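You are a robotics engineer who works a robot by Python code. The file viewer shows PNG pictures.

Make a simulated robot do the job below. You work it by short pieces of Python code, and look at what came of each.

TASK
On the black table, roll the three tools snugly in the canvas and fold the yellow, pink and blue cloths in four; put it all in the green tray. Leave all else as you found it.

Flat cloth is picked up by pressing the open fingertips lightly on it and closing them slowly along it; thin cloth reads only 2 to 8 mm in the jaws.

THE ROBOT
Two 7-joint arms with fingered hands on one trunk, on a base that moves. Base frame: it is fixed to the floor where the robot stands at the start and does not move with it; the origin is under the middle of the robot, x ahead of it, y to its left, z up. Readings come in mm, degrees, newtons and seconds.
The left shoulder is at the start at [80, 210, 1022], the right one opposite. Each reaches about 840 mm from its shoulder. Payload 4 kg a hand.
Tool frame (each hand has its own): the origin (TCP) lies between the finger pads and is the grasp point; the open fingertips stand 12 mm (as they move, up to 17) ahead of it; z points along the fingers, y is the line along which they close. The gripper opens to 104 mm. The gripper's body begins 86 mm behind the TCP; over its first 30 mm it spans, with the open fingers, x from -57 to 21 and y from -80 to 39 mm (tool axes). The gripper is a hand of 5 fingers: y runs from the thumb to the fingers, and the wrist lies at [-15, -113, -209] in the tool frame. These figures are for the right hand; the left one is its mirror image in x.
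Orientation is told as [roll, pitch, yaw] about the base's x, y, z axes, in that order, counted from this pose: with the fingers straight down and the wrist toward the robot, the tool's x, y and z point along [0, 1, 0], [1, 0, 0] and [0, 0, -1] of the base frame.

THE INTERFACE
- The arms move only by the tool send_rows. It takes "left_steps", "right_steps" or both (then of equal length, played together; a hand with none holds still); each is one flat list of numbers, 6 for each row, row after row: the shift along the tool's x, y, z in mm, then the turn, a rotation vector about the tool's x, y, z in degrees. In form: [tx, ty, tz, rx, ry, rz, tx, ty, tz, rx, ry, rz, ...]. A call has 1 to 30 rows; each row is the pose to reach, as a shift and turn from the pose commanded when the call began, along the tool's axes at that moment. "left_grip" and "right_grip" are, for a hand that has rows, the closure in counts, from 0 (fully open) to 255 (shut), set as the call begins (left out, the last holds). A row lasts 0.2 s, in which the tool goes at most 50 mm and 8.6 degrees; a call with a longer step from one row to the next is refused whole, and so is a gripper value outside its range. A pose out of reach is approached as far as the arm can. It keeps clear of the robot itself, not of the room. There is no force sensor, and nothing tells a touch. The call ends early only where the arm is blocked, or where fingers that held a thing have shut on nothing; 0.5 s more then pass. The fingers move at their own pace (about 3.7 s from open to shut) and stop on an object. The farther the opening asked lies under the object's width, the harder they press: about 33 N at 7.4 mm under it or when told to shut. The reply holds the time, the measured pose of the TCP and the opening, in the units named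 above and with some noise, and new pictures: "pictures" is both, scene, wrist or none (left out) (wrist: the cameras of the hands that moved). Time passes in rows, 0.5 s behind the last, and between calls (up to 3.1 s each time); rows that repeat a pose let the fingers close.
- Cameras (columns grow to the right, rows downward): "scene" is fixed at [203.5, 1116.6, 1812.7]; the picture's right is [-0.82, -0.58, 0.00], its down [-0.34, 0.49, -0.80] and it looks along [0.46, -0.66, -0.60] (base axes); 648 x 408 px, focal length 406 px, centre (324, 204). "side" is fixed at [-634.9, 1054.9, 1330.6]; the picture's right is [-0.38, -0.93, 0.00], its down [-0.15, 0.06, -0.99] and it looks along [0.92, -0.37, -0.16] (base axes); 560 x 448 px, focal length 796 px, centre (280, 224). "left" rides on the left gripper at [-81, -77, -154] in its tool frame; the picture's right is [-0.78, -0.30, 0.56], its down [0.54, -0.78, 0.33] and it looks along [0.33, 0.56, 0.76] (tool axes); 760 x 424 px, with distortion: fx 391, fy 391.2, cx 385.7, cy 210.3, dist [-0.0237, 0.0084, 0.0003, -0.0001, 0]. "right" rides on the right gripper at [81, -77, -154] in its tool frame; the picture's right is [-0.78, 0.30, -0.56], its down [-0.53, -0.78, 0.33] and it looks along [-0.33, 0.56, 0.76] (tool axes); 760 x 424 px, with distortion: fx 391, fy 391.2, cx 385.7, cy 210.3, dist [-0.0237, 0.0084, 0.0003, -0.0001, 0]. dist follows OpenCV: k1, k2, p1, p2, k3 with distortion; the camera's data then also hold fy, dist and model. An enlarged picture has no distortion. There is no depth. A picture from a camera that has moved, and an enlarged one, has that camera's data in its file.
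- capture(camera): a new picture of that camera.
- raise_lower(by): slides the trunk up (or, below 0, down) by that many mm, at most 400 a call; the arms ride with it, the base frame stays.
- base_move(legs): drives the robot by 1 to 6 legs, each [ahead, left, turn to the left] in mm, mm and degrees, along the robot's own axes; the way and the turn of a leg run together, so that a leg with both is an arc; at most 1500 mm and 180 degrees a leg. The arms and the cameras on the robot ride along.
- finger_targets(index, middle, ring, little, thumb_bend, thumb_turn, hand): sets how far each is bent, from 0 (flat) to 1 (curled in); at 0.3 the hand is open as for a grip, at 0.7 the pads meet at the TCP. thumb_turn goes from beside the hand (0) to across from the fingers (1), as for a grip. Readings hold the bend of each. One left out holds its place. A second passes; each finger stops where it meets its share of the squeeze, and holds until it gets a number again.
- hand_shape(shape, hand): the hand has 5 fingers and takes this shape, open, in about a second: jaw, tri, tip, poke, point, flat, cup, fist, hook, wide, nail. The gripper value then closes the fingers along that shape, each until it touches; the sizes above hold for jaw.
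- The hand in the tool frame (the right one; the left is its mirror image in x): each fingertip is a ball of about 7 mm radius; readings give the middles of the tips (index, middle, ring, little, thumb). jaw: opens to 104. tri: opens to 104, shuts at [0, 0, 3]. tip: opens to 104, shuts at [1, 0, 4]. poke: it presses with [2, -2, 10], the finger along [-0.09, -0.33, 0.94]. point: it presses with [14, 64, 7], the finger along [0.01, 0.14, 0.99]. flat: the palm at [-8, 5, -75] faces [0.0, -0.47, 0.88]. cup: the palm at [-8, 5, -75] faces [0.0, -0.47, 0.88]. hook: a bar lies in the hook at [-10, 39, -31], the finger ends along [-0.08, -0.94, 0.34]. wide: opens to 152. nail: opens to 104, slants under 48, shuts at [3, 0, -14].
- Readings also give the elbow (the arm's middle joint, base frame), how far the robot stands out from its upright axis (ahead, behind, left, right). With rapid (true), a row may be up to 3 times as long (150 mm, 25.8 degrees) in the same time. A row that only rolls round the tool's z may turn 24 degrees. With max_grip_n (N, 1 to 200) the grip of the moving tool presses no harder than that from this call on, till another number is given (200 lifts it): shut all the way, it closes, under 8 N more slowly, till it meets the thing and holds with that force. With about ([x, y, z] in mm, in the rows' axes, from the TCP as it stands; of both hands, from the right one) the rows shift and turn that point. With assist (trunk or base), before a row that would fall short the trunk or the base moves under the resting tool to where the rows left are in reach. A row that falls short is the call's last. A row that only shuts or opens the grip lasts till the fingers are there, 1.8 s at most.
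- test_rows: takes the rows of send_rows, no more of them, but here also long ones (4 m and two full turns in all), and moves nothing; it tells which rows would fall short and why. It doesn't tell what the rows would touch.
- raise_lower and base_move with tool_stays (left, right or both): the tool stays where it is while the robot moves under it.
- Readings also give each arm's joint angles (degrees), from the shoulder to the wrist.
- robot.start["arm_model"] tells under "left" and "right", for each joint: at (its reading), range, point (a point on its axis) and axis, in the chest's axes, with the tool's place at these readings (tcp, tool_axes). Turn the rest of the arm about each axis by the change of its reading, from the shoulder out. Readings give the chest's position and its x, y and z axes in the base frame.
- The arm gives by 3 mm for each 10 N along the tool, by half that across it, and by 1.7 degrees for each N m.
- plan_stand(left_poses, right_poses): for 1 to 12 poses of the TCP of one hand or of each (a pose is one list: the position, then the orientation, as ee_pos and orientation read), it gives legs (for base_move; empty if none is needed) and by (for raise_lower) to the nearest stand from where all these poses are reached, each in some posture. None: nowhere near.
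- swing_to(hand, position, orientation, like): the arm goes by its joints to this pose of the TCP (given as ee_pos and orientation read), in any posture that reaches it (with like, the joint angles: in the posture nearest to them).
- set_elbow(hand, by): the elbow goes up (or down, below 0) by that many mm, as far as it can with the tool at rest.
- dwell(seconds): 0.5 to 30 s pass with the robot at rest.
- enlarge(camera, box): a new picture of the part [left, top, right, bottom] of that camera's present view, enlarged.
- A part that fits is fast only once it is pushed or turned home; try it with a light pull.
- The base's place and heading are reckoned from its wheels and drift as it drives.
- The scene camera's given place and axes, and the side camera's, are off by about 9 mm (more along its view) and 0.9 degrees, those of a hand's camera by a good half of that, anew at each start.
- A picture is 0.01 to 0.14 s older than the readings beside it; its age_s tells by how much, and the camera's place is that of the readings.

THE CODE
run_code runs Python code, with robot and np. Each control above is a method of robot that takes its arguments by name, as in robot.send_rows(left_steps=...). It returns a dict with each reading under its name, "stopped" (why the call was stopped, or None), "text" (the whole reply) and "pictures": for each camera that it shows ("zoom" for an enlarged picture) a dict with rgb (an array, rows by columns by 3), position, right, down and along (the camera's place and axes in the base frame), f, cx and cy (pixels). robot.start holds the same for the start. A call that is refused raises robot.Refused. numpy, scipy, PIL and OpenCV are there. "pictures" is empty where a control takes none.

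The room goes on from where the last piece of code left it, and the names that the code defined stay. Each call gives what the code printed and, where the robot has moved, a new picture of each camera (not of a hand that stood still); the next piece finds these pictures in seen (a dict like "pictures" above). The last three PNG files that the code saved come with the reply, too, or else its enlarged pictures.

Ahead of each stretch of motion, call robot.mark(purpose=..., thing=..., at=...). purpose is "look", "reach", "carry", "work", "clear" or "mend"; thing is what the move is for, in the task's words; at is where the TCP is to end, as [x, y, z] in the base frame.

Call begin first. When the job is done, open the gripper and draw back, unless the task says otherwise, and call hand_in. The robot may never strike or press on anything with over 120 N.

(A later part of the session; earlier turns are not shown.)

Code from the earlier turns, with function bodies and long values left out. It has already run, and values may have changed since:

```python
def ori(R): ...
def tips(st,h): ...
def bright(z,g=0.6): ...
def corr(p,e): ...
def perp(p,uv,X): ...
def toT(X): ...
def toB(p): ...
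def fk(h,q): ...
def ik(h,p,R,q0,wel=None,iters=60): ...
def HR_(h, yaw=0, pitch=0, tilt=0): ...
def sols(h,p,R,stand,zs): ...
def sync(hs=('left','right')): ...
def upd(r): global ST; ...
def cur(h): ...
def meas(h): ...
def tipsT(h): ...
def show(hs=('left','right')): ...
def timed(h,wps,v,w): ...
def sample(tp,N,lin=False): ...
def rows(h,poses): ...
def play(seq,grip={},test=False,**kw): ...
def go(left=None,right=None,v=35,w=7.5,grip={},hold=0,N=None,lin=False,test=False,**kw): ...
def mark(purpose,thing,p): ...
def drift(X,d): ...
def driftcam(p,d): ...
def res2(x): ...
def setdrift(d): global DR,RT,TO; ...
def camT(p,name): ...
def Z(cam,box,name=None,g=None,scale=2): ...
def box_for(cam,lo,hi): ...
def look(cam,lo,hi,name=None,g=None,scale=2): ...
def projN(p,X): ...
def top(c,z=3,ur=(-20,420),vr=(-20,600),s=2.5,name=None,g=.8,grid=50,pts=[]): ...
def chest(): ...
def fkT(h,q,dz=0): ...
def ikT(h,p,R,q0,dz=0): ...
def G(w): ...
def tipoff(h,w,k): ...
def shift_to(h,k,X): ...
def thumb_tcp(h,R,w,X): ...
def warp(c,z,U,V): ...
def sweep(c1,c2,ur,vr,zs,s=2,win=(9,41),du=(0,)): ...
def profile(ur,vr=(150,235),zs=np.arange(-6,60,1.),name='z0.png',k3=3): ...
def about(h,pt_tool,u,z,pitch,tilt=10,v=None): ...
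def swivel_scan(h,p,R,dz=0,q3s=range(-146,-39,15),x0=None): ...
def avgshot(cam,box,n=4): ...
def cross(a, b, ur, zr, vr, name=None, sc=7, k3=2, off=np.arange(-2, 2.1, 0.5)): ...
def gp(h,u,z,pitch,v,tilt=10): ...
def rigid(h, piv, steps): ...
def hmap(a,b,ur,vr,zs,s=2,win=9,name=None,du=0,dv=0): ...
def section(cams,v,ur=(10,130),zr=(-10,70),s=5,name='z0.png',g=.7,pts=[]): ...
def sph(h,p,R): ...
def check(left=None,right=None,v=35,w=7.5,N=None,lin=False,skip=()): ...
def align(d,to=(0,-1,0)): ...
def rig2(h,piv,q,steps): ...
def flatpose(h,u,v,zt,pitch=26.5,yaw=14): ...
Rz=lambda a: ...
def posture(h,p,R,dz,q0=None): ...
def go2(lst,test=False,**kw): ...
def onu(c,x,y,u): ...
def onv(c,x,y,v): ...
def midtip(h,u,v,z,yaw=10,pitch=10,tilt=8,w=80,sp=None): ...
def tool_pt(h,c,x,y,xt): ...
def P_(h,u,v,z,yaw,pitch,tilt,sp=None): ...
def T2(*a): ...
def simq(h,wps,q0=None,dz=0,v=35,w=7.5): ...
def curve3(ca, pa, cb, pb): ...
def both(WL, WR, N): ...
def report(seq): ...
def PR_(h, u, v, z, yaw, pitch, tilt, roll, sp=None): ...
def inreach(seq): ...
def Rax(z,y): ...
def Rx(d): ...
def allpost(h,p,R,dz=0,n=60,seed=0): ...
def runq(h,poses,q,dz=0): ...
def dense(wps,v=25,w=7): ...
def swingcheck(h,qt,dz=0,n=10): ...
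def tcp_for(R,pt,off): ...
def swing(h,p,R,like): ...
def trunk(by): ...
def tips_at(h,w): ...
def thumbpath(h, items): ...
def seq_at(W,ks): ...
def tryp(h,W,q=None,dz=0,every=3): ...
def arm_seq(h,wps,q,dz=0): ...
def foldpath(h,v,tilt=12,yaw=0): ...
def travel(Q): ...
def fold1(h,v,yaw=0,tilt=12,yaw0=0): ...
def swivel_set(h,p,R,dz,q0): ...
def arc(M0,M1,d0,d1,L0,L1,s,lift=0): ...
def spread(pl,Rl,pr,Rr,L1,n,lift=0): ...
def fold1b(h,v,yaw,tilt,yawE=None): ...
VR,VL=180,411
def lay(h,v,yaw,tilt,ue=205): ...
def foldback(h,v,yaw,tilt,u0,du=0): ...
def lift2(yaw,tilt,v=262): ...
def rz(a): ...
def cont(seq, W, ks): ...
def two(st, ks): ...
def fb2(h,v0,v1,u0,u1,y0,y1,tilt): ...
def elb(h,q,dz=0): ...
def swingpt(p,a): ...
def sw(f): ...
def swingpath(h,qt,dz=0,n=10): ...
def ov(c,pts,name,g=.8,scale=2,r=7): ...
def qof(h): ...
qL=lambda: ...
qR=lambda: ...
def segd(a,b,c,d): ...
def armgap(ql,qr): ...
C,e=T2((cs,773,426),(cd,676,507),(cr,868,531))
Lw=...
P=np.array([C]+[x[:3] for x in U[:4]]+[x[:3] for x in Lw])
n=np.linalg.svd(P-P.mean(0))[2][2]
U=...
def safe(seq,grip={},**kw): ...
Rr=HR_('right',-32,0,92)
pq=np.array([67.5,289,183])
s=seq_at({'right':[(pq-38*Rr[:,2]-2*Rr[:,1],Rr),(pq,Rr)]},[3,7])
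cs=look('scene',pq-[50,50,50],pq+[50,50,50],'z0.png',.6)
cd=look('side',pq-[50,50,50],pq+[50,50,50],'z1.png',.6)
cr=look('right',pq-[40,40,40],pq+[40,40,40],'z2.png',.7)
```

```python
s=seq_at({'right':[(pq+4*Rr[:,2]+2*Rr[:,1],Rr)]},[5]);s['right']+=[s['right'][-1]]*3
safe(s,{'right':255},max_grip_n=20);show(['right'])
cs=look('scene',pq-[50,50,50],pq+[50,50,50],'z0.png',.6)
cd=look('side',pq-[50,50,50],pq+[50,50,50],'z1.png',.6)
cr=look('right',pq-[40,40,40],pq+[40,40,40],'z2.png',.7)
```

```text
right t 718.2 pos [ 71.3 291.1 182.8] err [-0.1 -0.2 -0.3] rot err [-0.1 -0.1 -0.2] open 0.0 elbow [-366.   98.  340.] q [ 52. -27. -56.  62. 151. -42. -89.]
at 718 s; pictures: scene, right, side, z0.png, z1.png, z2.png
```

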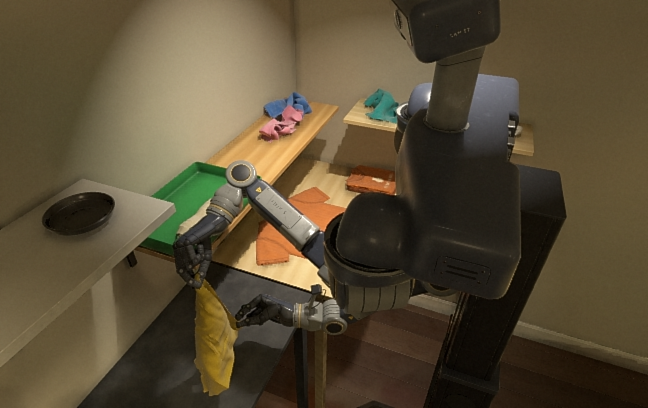

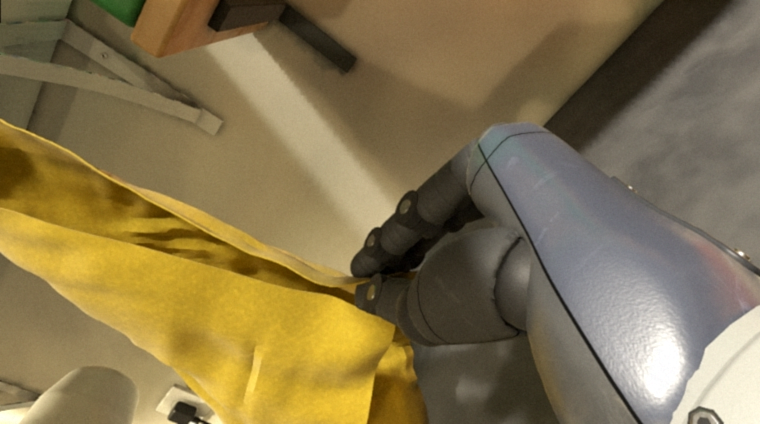

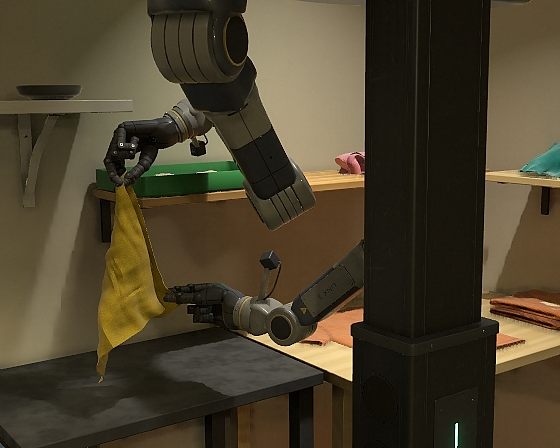

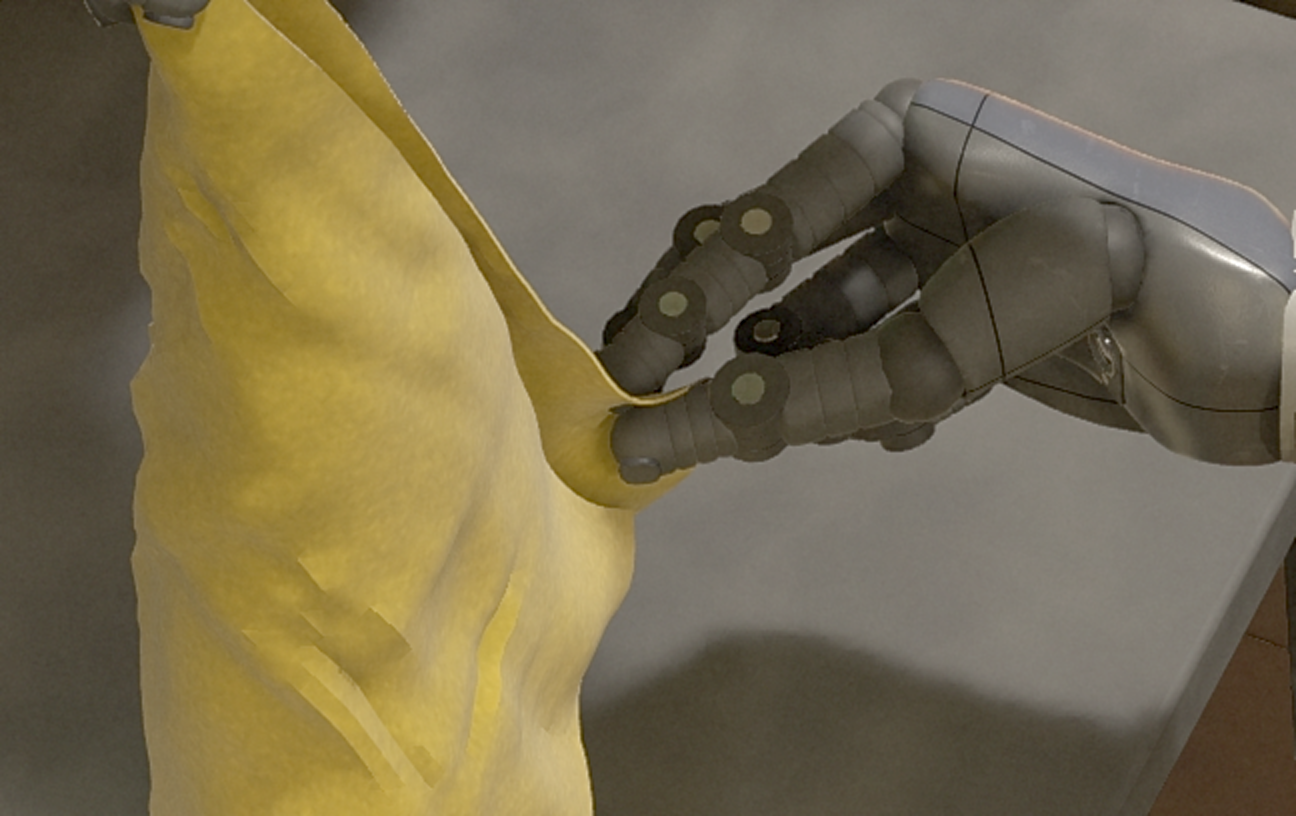

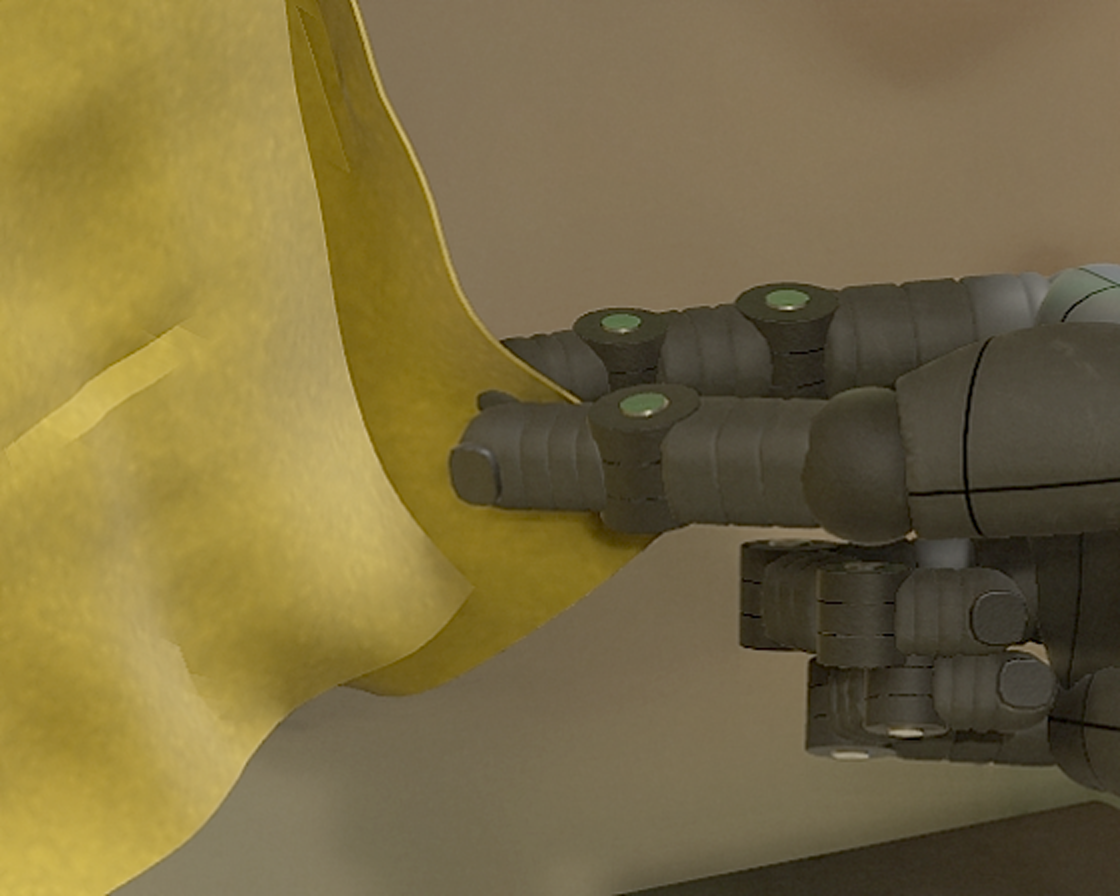

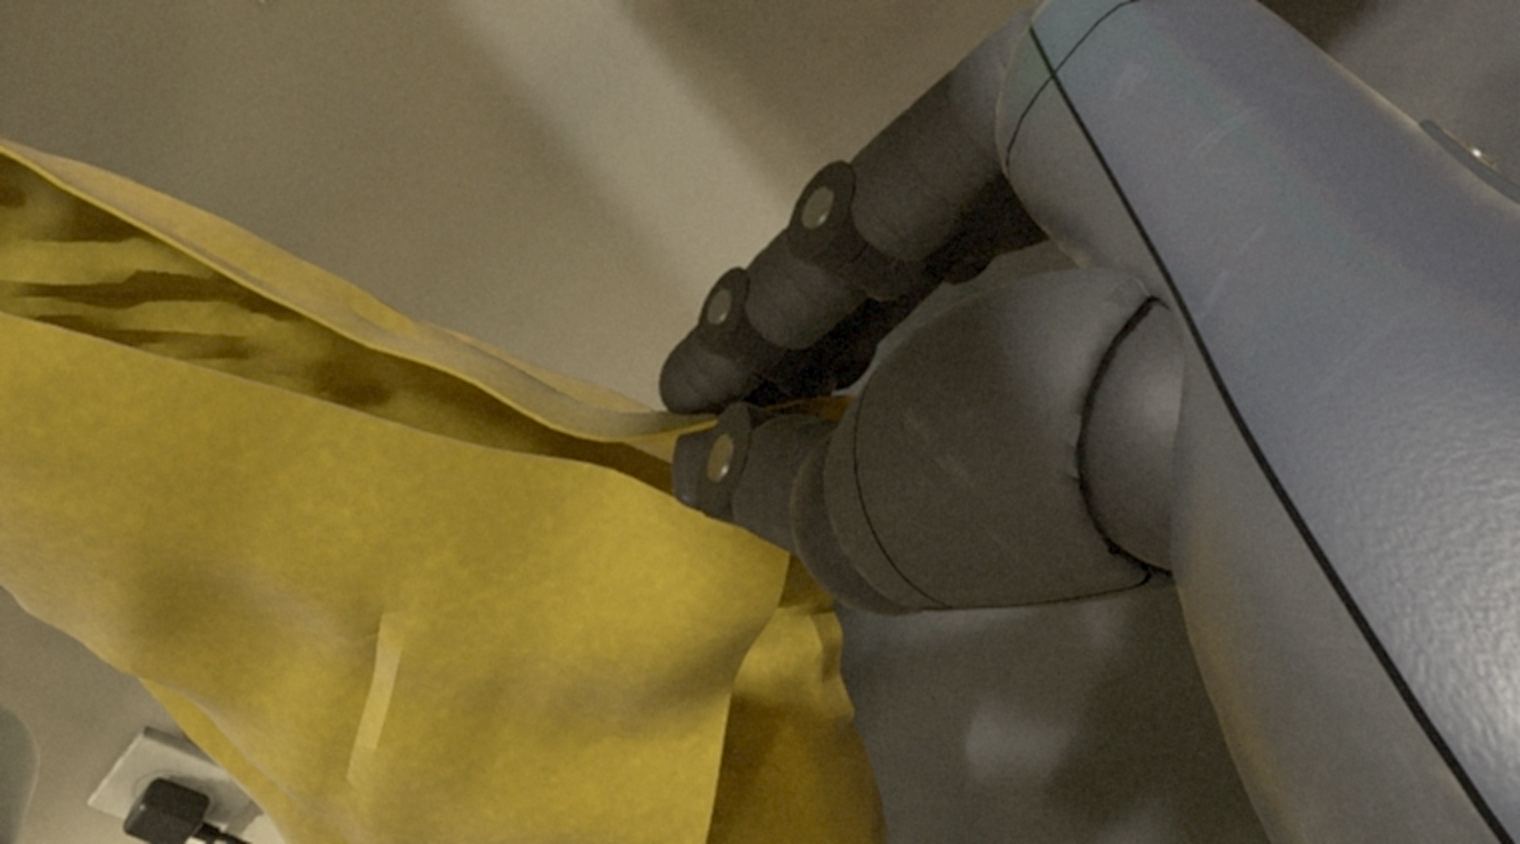

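```python
RLs=HR_('left',-6,14,12);RRs=HR_('right',14,14,27)
seq=spread([15,411,300],RLs,[15,180,300],RRs,230,16,lift=22)
seq=cont(seq,{'left':[(np.array([-42,411,282.]),RLs)],'right':[(np.array([-42,180,282.]),RRs)]},[5])
report(seq);print(inreach(seq))
for h,q in(('left',qL()),('right',qR())):
    m=runq(h,seq[h],q,0);print(h,m[:4]);print(np.array(m[4])[::3].round(),[elb(h,x).round() for x in m[4][::5]])
for a,b in list(zip(seq['left'],seq['right']))[::2]: print(a[0].round(),b[0].round())
```

```text
rows 21 span 222 231 {'ltray': (28, 0, 0), 'lupper': (26, 0, 6)}
True
left (6, np.float64(0.0), 214, 15)
[[ -62.   45.   43.   84.  -99. -105.   23.]
 [ -66.   40.   45.  101.  -89. -100.   15.]
 [ -71.   32.   50.  120.  -70.  -97.    7.]
 [ -77.   12.   63.  135.  -37.  -96.   10.]
 [ -61.  -27.   50.  140.   -1.  -77.   35.]
 [ -52.  -44.   43.  137.   12.  -50.   36.]
 [ -42.  -53.   32.  139.    6.  -41.   39.]] [array([-181.,  227.,  381.]), array([-222.,  255.,  350.]), array([-290.,  431.,  304.]), array([-415.,  575.,  399.]), array([-486.,  560.,  463.])]
right (14, np.float64(0.0), 103, 28)
[[ 48. -27. -53.  66. 149. -38. -88.]
 [ 27. -26. -37.  82. 137. -26. -79.]
 [-11. -25. -11. 100. 102. -11. -43.]
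 [  2. -27. -12. 115.  50. -32.  -8.]
 [  3. -23. -13. 124.  32. -49.  -2.]
 [  2. -19. -14. 129.  23. -60.   0.]
 [  0. -29. -14. 131.  23. -54.  -4.]] [array([-372.,   88.,  339.]), array([-406.,   -6.,  338.]), array([-412.,   -6.,  341.]), array([-378.,  -11.,  325.]), array([-454.,  -19.,  371.])]
[ 92. 375. 390.] [ 69. 285. 188.]
[ 85. 384. 393.] [ 63. 269. 201.]
[ 75. 395. 393.] [ 55. 248. 219.]
[ 63. 405. 386.] [ 46. 228. 240.]
[ 50. 411. 371.] [ 37. 210. 260.]
[ 38. 414. 349.] [ 29. 196. 276.]
[ 27. 414. 326.] [ 22. 187. 288.]
[ 18. 412. 307.] [ 17. 182. 297.]
[  4. 411. 296.] [  4. 180. 296.]
[-19. 411. 289.] [-19. 180. 289.]
[-42. 411. 282.] [-42. 180. 282.]
at 718 s; pictures: scene, side
```

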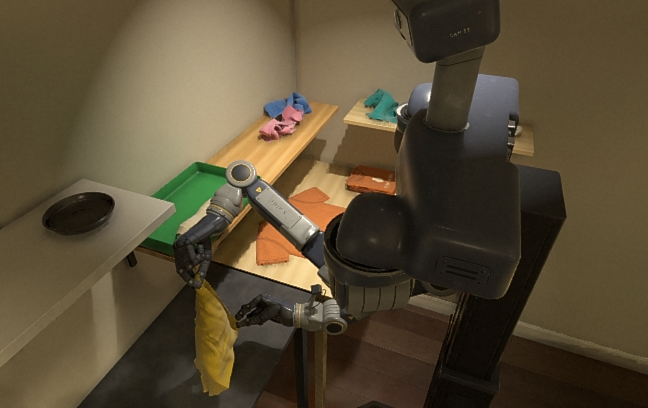

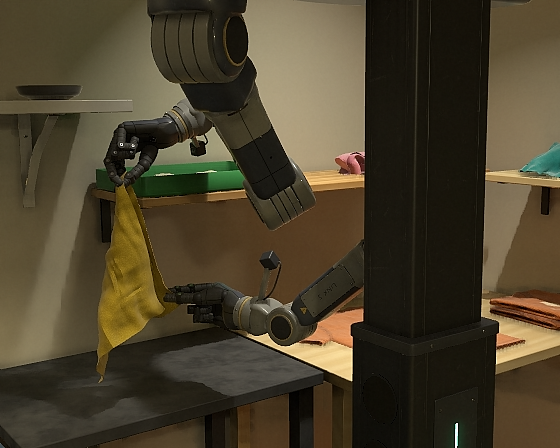

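```python
mark('work','yellow cloth: spread it between the hands',(-42,295,282))
safe(seq);show()
cs=look('scene',(-80,140,0),(40,450,320),'z0.png',.7)
cd=look('side',(-80,140,0),(40,450,320),'z1.png',.7)
```

```text
STOPPED stopped in row 1 (right hand): the arm was blocked (arm near the robot's body); the commanded pose is now the measured one
t: 718.8
left_ee_pos: [724.4, 790.0, 1187.9]
left_orientation: [41.3, -14.0, 61.5]
left_opening: 0.0
left_shape: tri
left_bend: [0.7, 0.72, 1.0, 1.0, 0.7, 1.0]
left_fingertips: [[-12.0, 1.4, 3.2], [8.5, -1.6, 3.1], [25.5, -4.2, -65.1], [36.4, -5.4, -71.1], [-0.3, -4.2, 3.6]]
left_joint angles: [-60.8, 46.5, 42.5, 80.2, -100.9, -106.2, 25.3]
left_elbow: [495.0, 585.0, 1185.0]
right_ee_pos: [719.7, 706.1, 982.8]
right_orientation: [92.0, -0.1, -18.6]
right_opening: 0.0
right_shape: tri
right_bend: [0.7, 0.71, 1.0, 1.0, 0.7, 1.0]
right_fingertips: [[7.3, 2.1, 4.9], [-7.8, 3.2, 4.6], [-24.9, -3.9,
Traceback (most recent call last):
  File "code421", line 2, in <module>
    safe(seq);show()
    ~~~~^^^^^
  File "code418", line 3, in safe
    return play(seq,grip,**kw)
  File "code10", line 42, in play
    if r['stopped']: print(r['text'][:600]);sync(seq.keys());raise RuntimeError('stopped')
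                                                             ^^^^^^^^^^^^^^^^^^^^^^^^^^^^^
RuntimeError: stopped
at 719 s; pictures: scene, side
```

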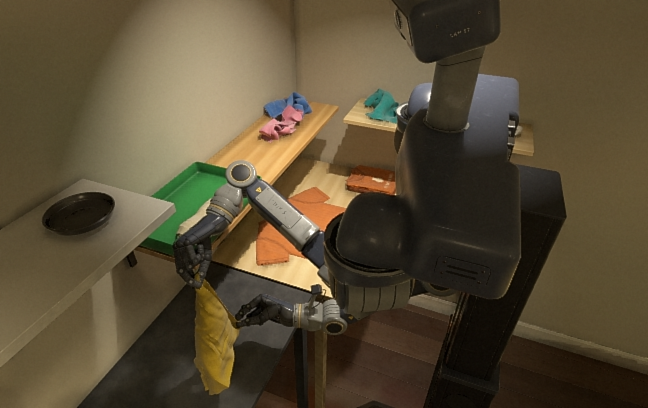

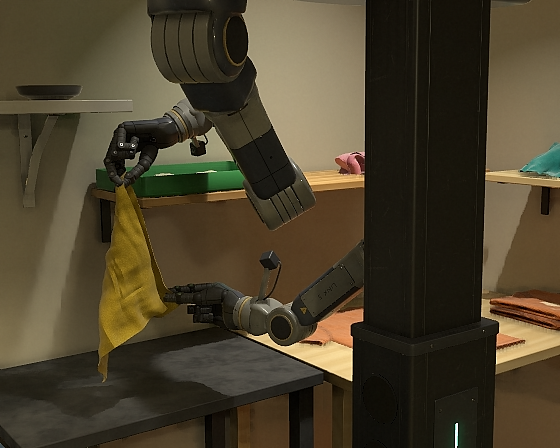

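```python
show()
st=[(P_('left',88,382,390,-38,14,-33),P_('right',80,262,197,-14,2,84)),
    (P_('left',70,402,385,-24,14,-16),P_('right',62,224,241,2,7,62)),
    (P_('left',42,413,350,-13,14,0),P_('right',36,196,277,10,11,43)),
    ((np.array([15,411,302.]),RLs),(np.array([15,181,298.]),RRs)),
    ((np.array([-42,411,282.]),RLs),(np.array([-42,180,282.]),RRs))]
seq=two(st,[4,8,12,16,21]);report(seq);print(inreach(seq))
for h,q in(('left',qL()),('right',qR())):
    m=runq(h,seq[h],q,0);print(h,m[:4]);print([elb(h,x).round() for x in m[4][::2]])
```

```text
left t 718.8 pos [ 95.5 371.6 387.9] err [0. 0. 0.] rot err [0. 0. 0.] open 0.0 elbow [-176.  226.  385.] q [ -61.   46.   42.   80. -101. -106.   25.]
right t 718.8 pos [ 71.2 291.2 182.8] err [0. 0. 0.] rot err [0. 0. 0.] open 0.0 elbow [-366.   98.  340.] q [ 52. -27. -56.  62. 151. -42. -89.]
rows 21 span 224 231 {'ltray': (27, 0, 0), 'lupper': (26, 0, 6)}
True
left (6, np.float64(0.0), 217, 14)
[array([-183.,  228.,  380.]), array([-200.,  238.,  366.]), array([-219.,  254.,  351.]), array([-239.,  282.,  333.]), array([-257.,  322.,  316.]), array([-286.,  419.,  303.]), array([-339.,  517.,  331.]), array([-394.,  559.,  374.]), array([-428.,  572.,  407.]), array([-457.,  568.,  431.]), array([-487.,  558.,  462.])]
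right (14, np.float64(0.0), 123, 16)
[array([-362.,   72.,  330.]), array([-354.,   27.,  318.]), array([-352.,   10.,  316.]), array([-357.,    8.,  317.]), array([-358.,    9.,  318.]), array([-363.,    9.,  320.]), array([-369.,    7.,  321.]), array([-376.,    5.,  324.]), array([-392.,    4.,  331.]), array([-422.,    6.,  348.]), array([-458.,    2.,  374.])]
at 719 s; pictures: scene, side
```

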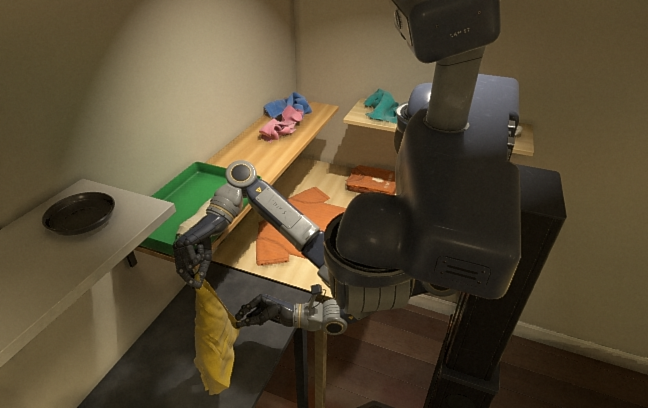

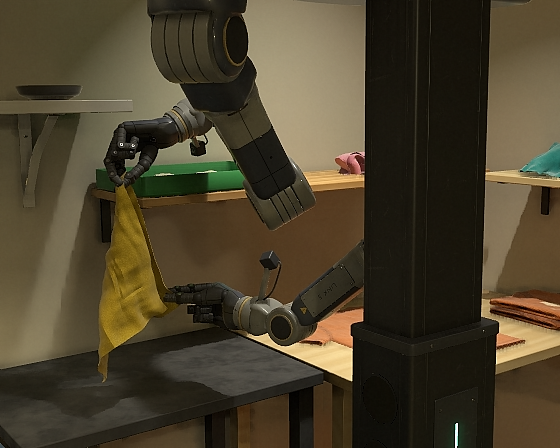

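```python
mark('work','yellow cloth: spread it between the hands',(-42,295,282))
safe(seq);show()
cs=look('scene',(-80,140,0),(40,450,320),'z0.png',.7)
cd=look('side',(-80,140,0),(40,450,320),'z1.png',.7)
```

```text
left t 723.5 pos [-44.2 410.1 282.6] err [-2.2 -0.9  0.6] rot err [-0.4 -0.   0.3] open 0.0 elbow [-484.  568.  465.] q [-38. -59.  25. 140.  -1. -34.  44.]
right t 723.5 pos [-44.3 180.5 282.6] err [-2.3  0.5  0.6] rot err [ 0.   0.2 -0.2] open 0.0 elbow [-457.  -13.  373.] q [  0. -37. -14. 133.  25. -49.  -8.]
at 724 s; pictures: scene, right, left, side, z0.png, z1.png
```

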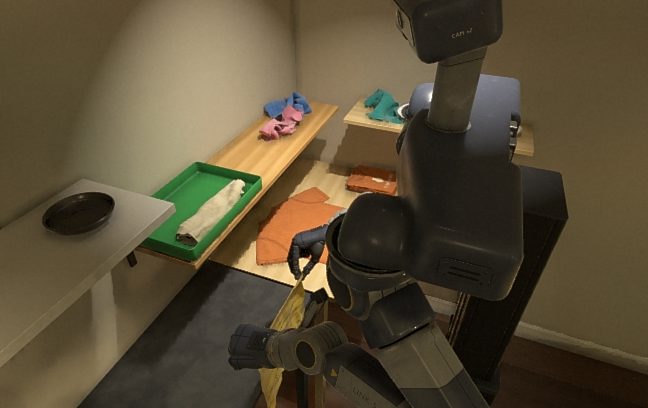

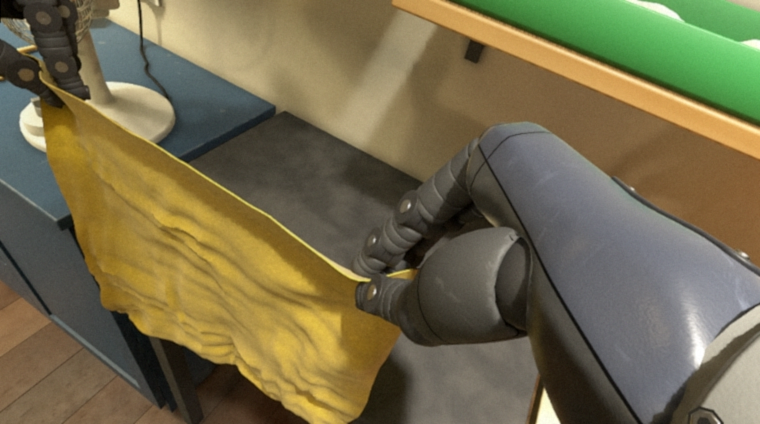

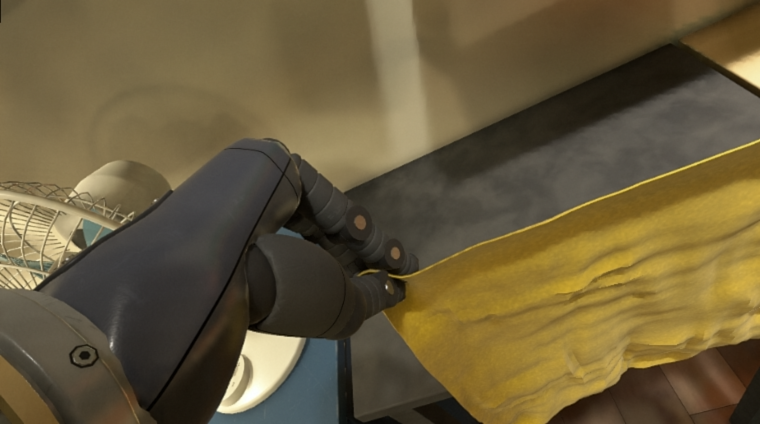

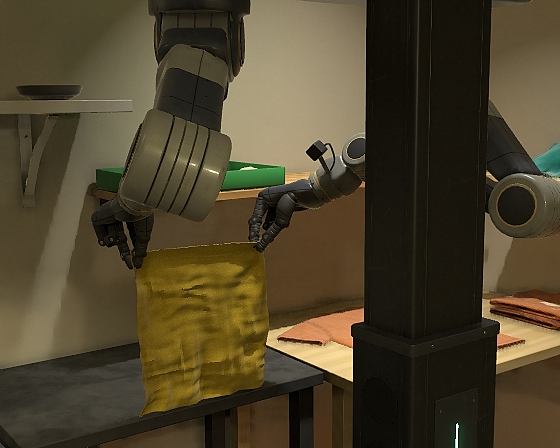

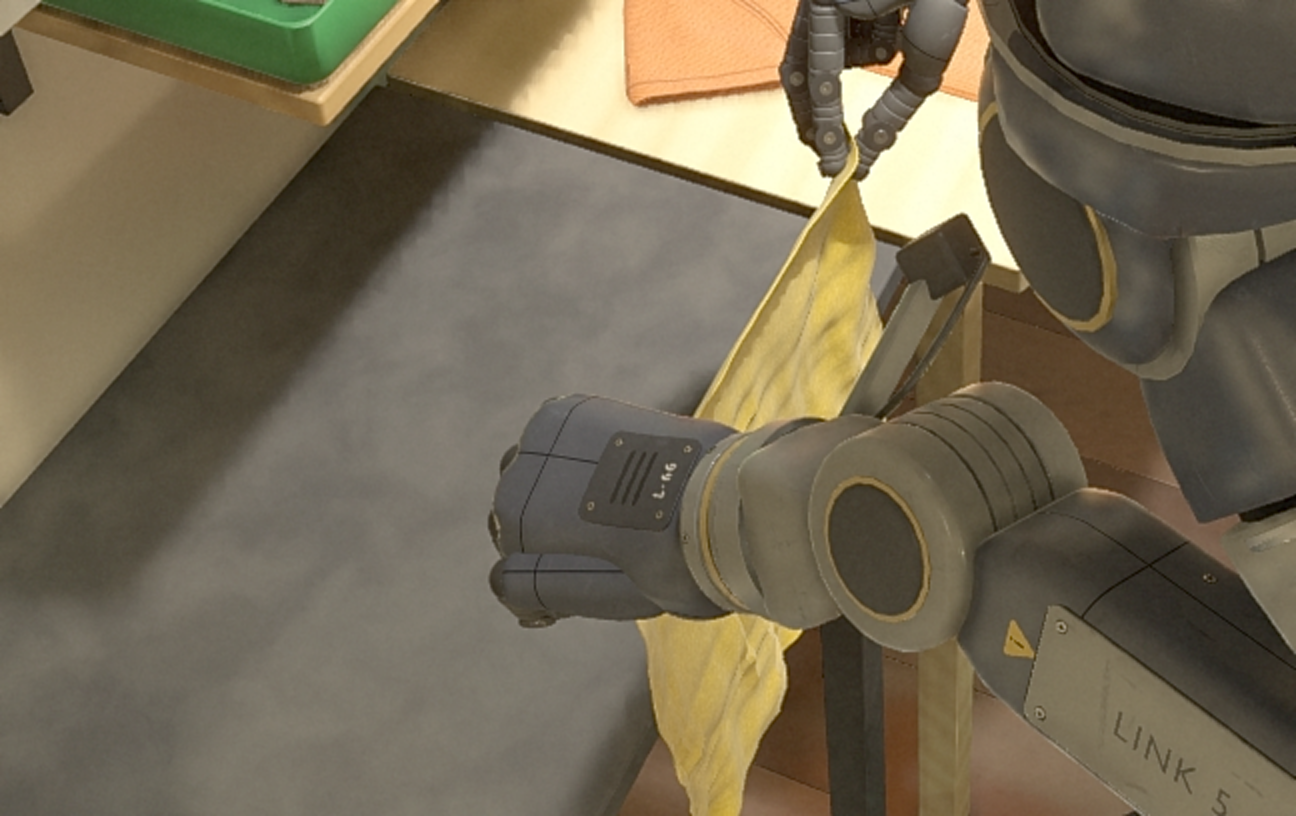

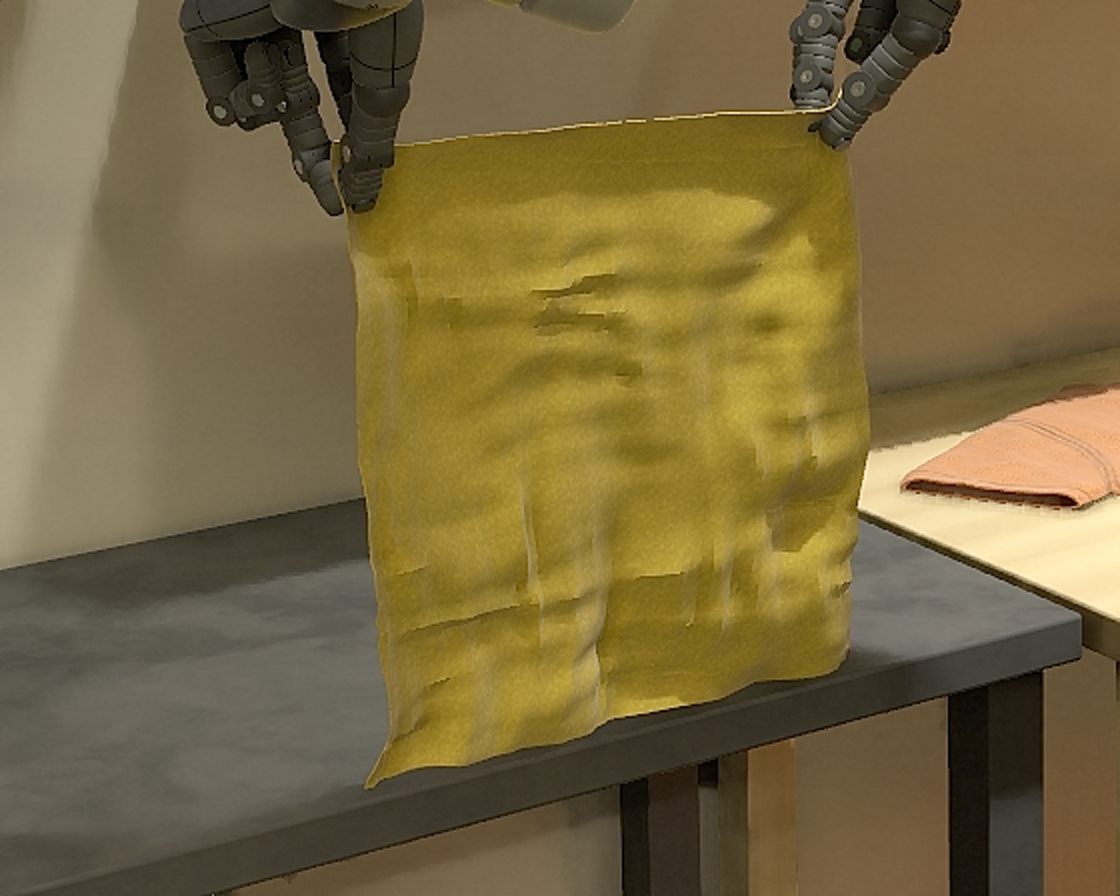

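```python
cd=look('side',(-80,140,0),(40,450,320),'z1.png',.7)
for n,(x,y) in dict(bl=(370,788),br=(845,668),tl=(333,143),tr=(842,92),tm=(600,124),bm=(610,720)).items(): print(n,onu(cd,x/2,y/2,-42).round())
mark('work','yellow cloth: lay it on the black table',(205,295,26))
trunk(-80)
seq=both(lay('left',VL,-6,11),lay('right',VR,14,22),13);report(seq);print(inreach(seq))
for h,q in(('left',qL()),('right',qR())):
    m=runq(h,seq[h],q,0);print(h,m[:4],m[4][-1].round())
```

```text
bl [-42. 410.  23.]
br [-42. 171.  22.]
tl [-42. 416. 296.]
tr [-42. 170. 291.]
tm [-42. 294. 290.]
bm [-42. 295.  26.]
rows 13 span 231 231 {'rtable': (39, 12, 8)}
True
left (2, np.float64(14.1), 291, 14) [-105.  -19.   90.   77.   11.  -26.   25.]
right (19, np.float64(0.0), 144, 6) [  1.  14. -14.  65.  39. -33. -18.]
at 727 s; pictures: scene, right, left, side, z1.png
```

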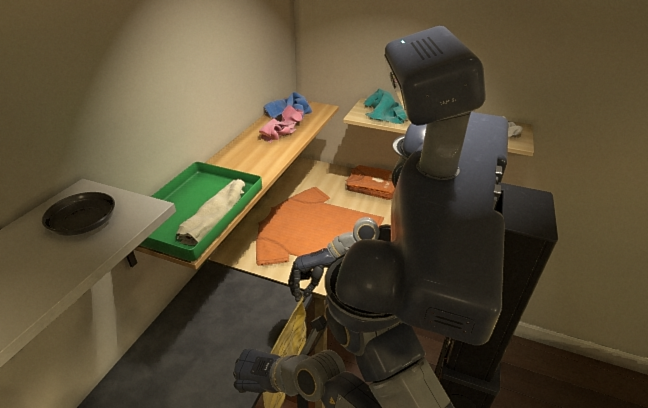

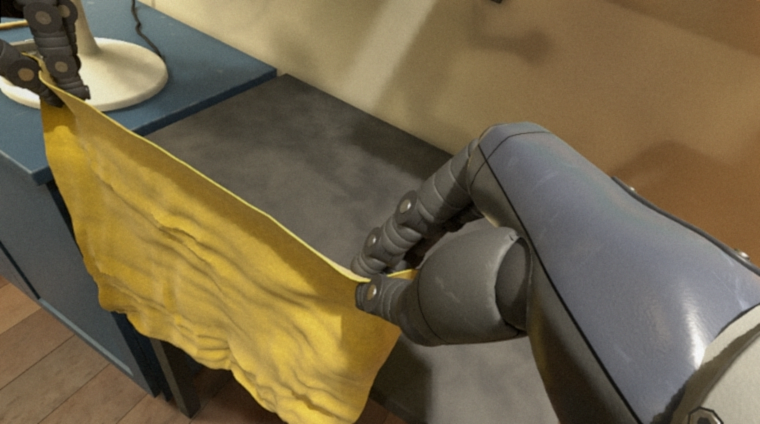

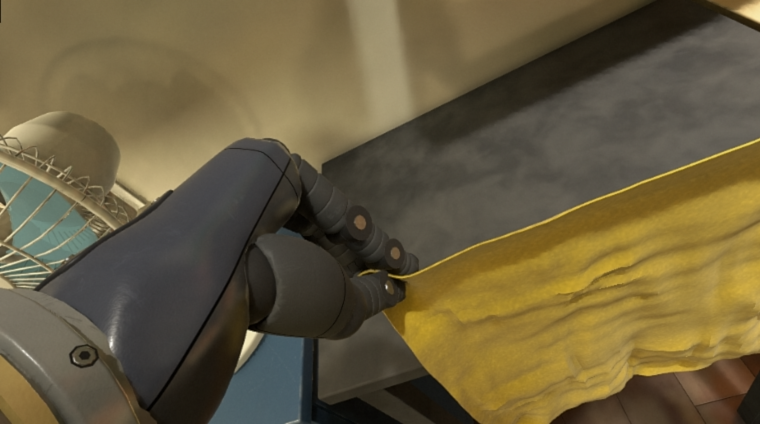

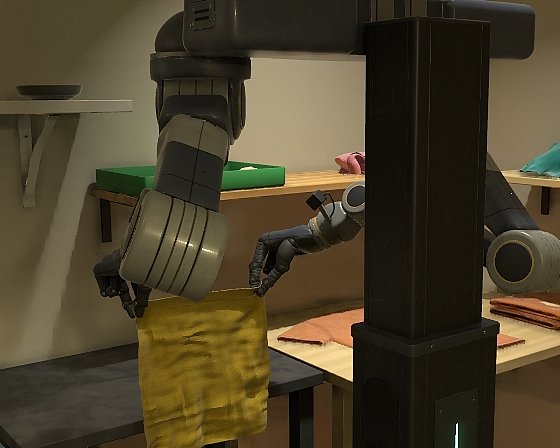

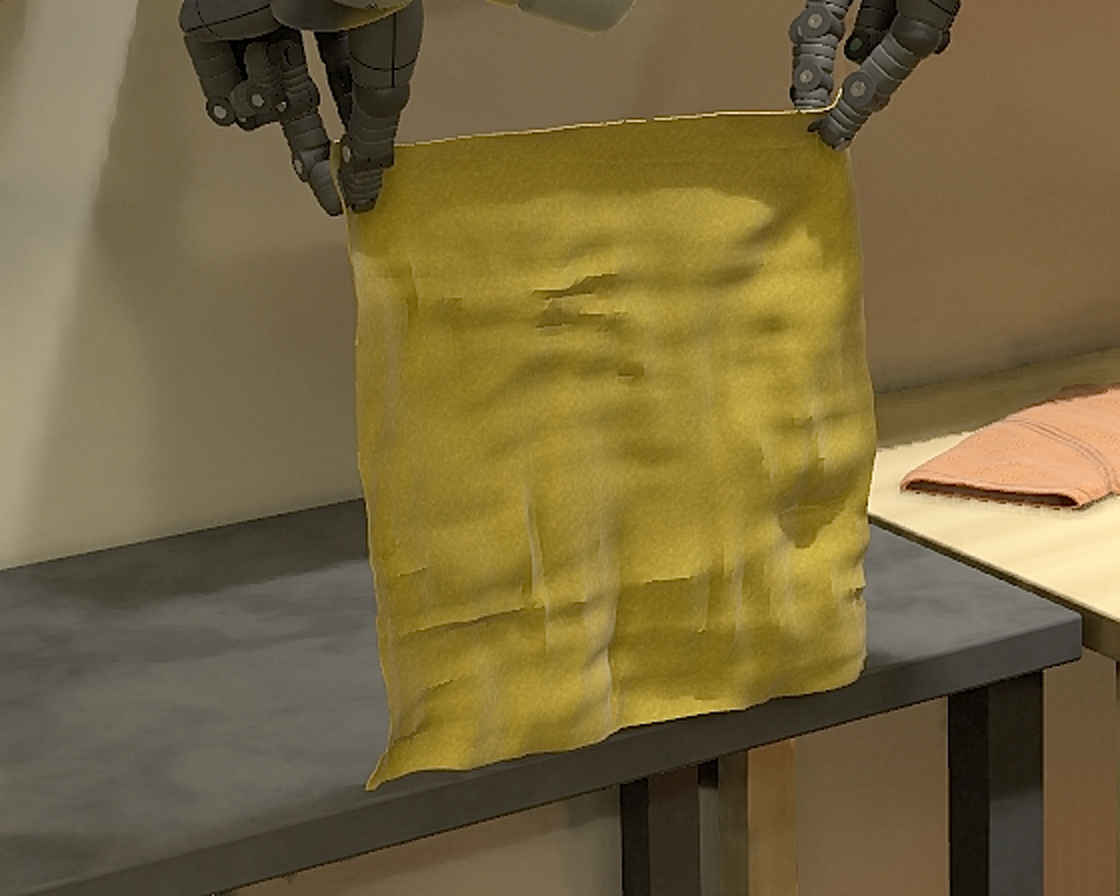

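```python
full=cont(seq,{'left':foldback('left',VL,-6,11,205),'right':foldback('right',VR,14,22,205)},[1,3,5,7,10,12,14])
report(full)
print(robot.test_rows(left_steps=rows('left',full['left']),right_steps=rows('right',full['right']))['text'][:600])
for q in allpost('left',*seq['left'][-1],0,20)[:12]: print(q)
```

```text
rows 27 span 231 231 {'rtable': (35, 26, 8), 'ltable': (45, 26, 8)}
every row is in reach
left fingertips at the last pose, as now bent (base frame): [[629.0, 796.0, 822.0], [624.0, 815.0, 818.0], [573.0, 827.0, 866.0], [565.0, 838.0, 867.0], [623.0, 805.0, 818.0]]
right fingertips at the last pose, as now bent (base frame): [[678.0, 590.0, 824.0], [688.0, 580.0, 819.0], [669.0, 522.0, 860.0], [674.0, 511.0, 859.0], [676.0, 580.0, 815.0]]
[ 63.   16.9 -74.8  74.8  13.3 -29.9  18.5]
[-33.6   9.7  47.5  74.9  17.4 -35.5 -18.3]
[-52.3  18.8  78.8  74.9  17.  -38.5 -34.4]
[ 23.3   7.4 -19.9  74.9  16.6 -33.1  -4.1]
[ 65.3  32.6 -97.8  74.8   5.1 -27.3  51.2]
at 727 s; pictures: scene, side
```

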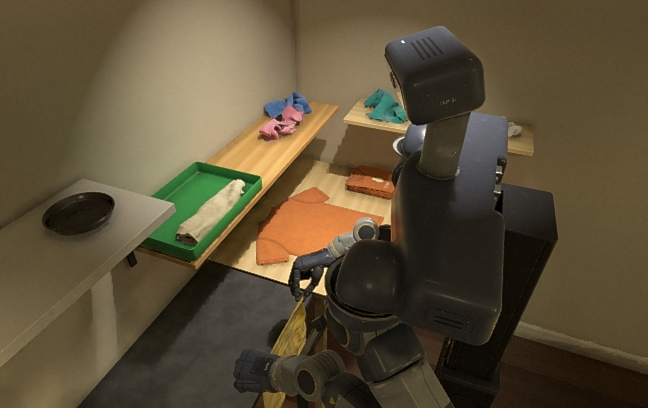

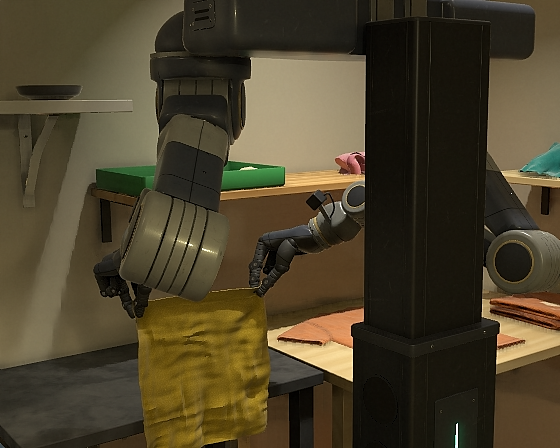

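```python
seq=both(lay('left',VL,-6,11,208),lay('right',VR,14,22,208),13)
safe(seq);show()
cs=look('scene',(-40,130,-50),(240,460,30),'z0.png',.7)
cd=look('side',(-40,130,-50),(160,460,30),'z1.png',.7)
top(cs,0,(-60,260),(120,480),3,'z2.png',grid=20)
```

```text
left t 730.9 pos [207.1 410.4  25.5] err [-0.9 -0.6 -0.5] rot err [-0.2 -0.  -0.1] open 0.0 elbow [-247.  391.  223.] q [-25.   8.  37.  75.  18. -35. -15.]
right t 730.9 pos [207.4 180.2  26.5] err [-0.6  0.2  0.5] rot err [ 0.2 -0.1 -0.2] open 0.0 elbow [-210.  -11.  227.] q [  0.  14. -13.  65.  39. -33. -18.]
at 732 s; pictures: scene, right, left, side, z0.png, z1.png, z2.png
```

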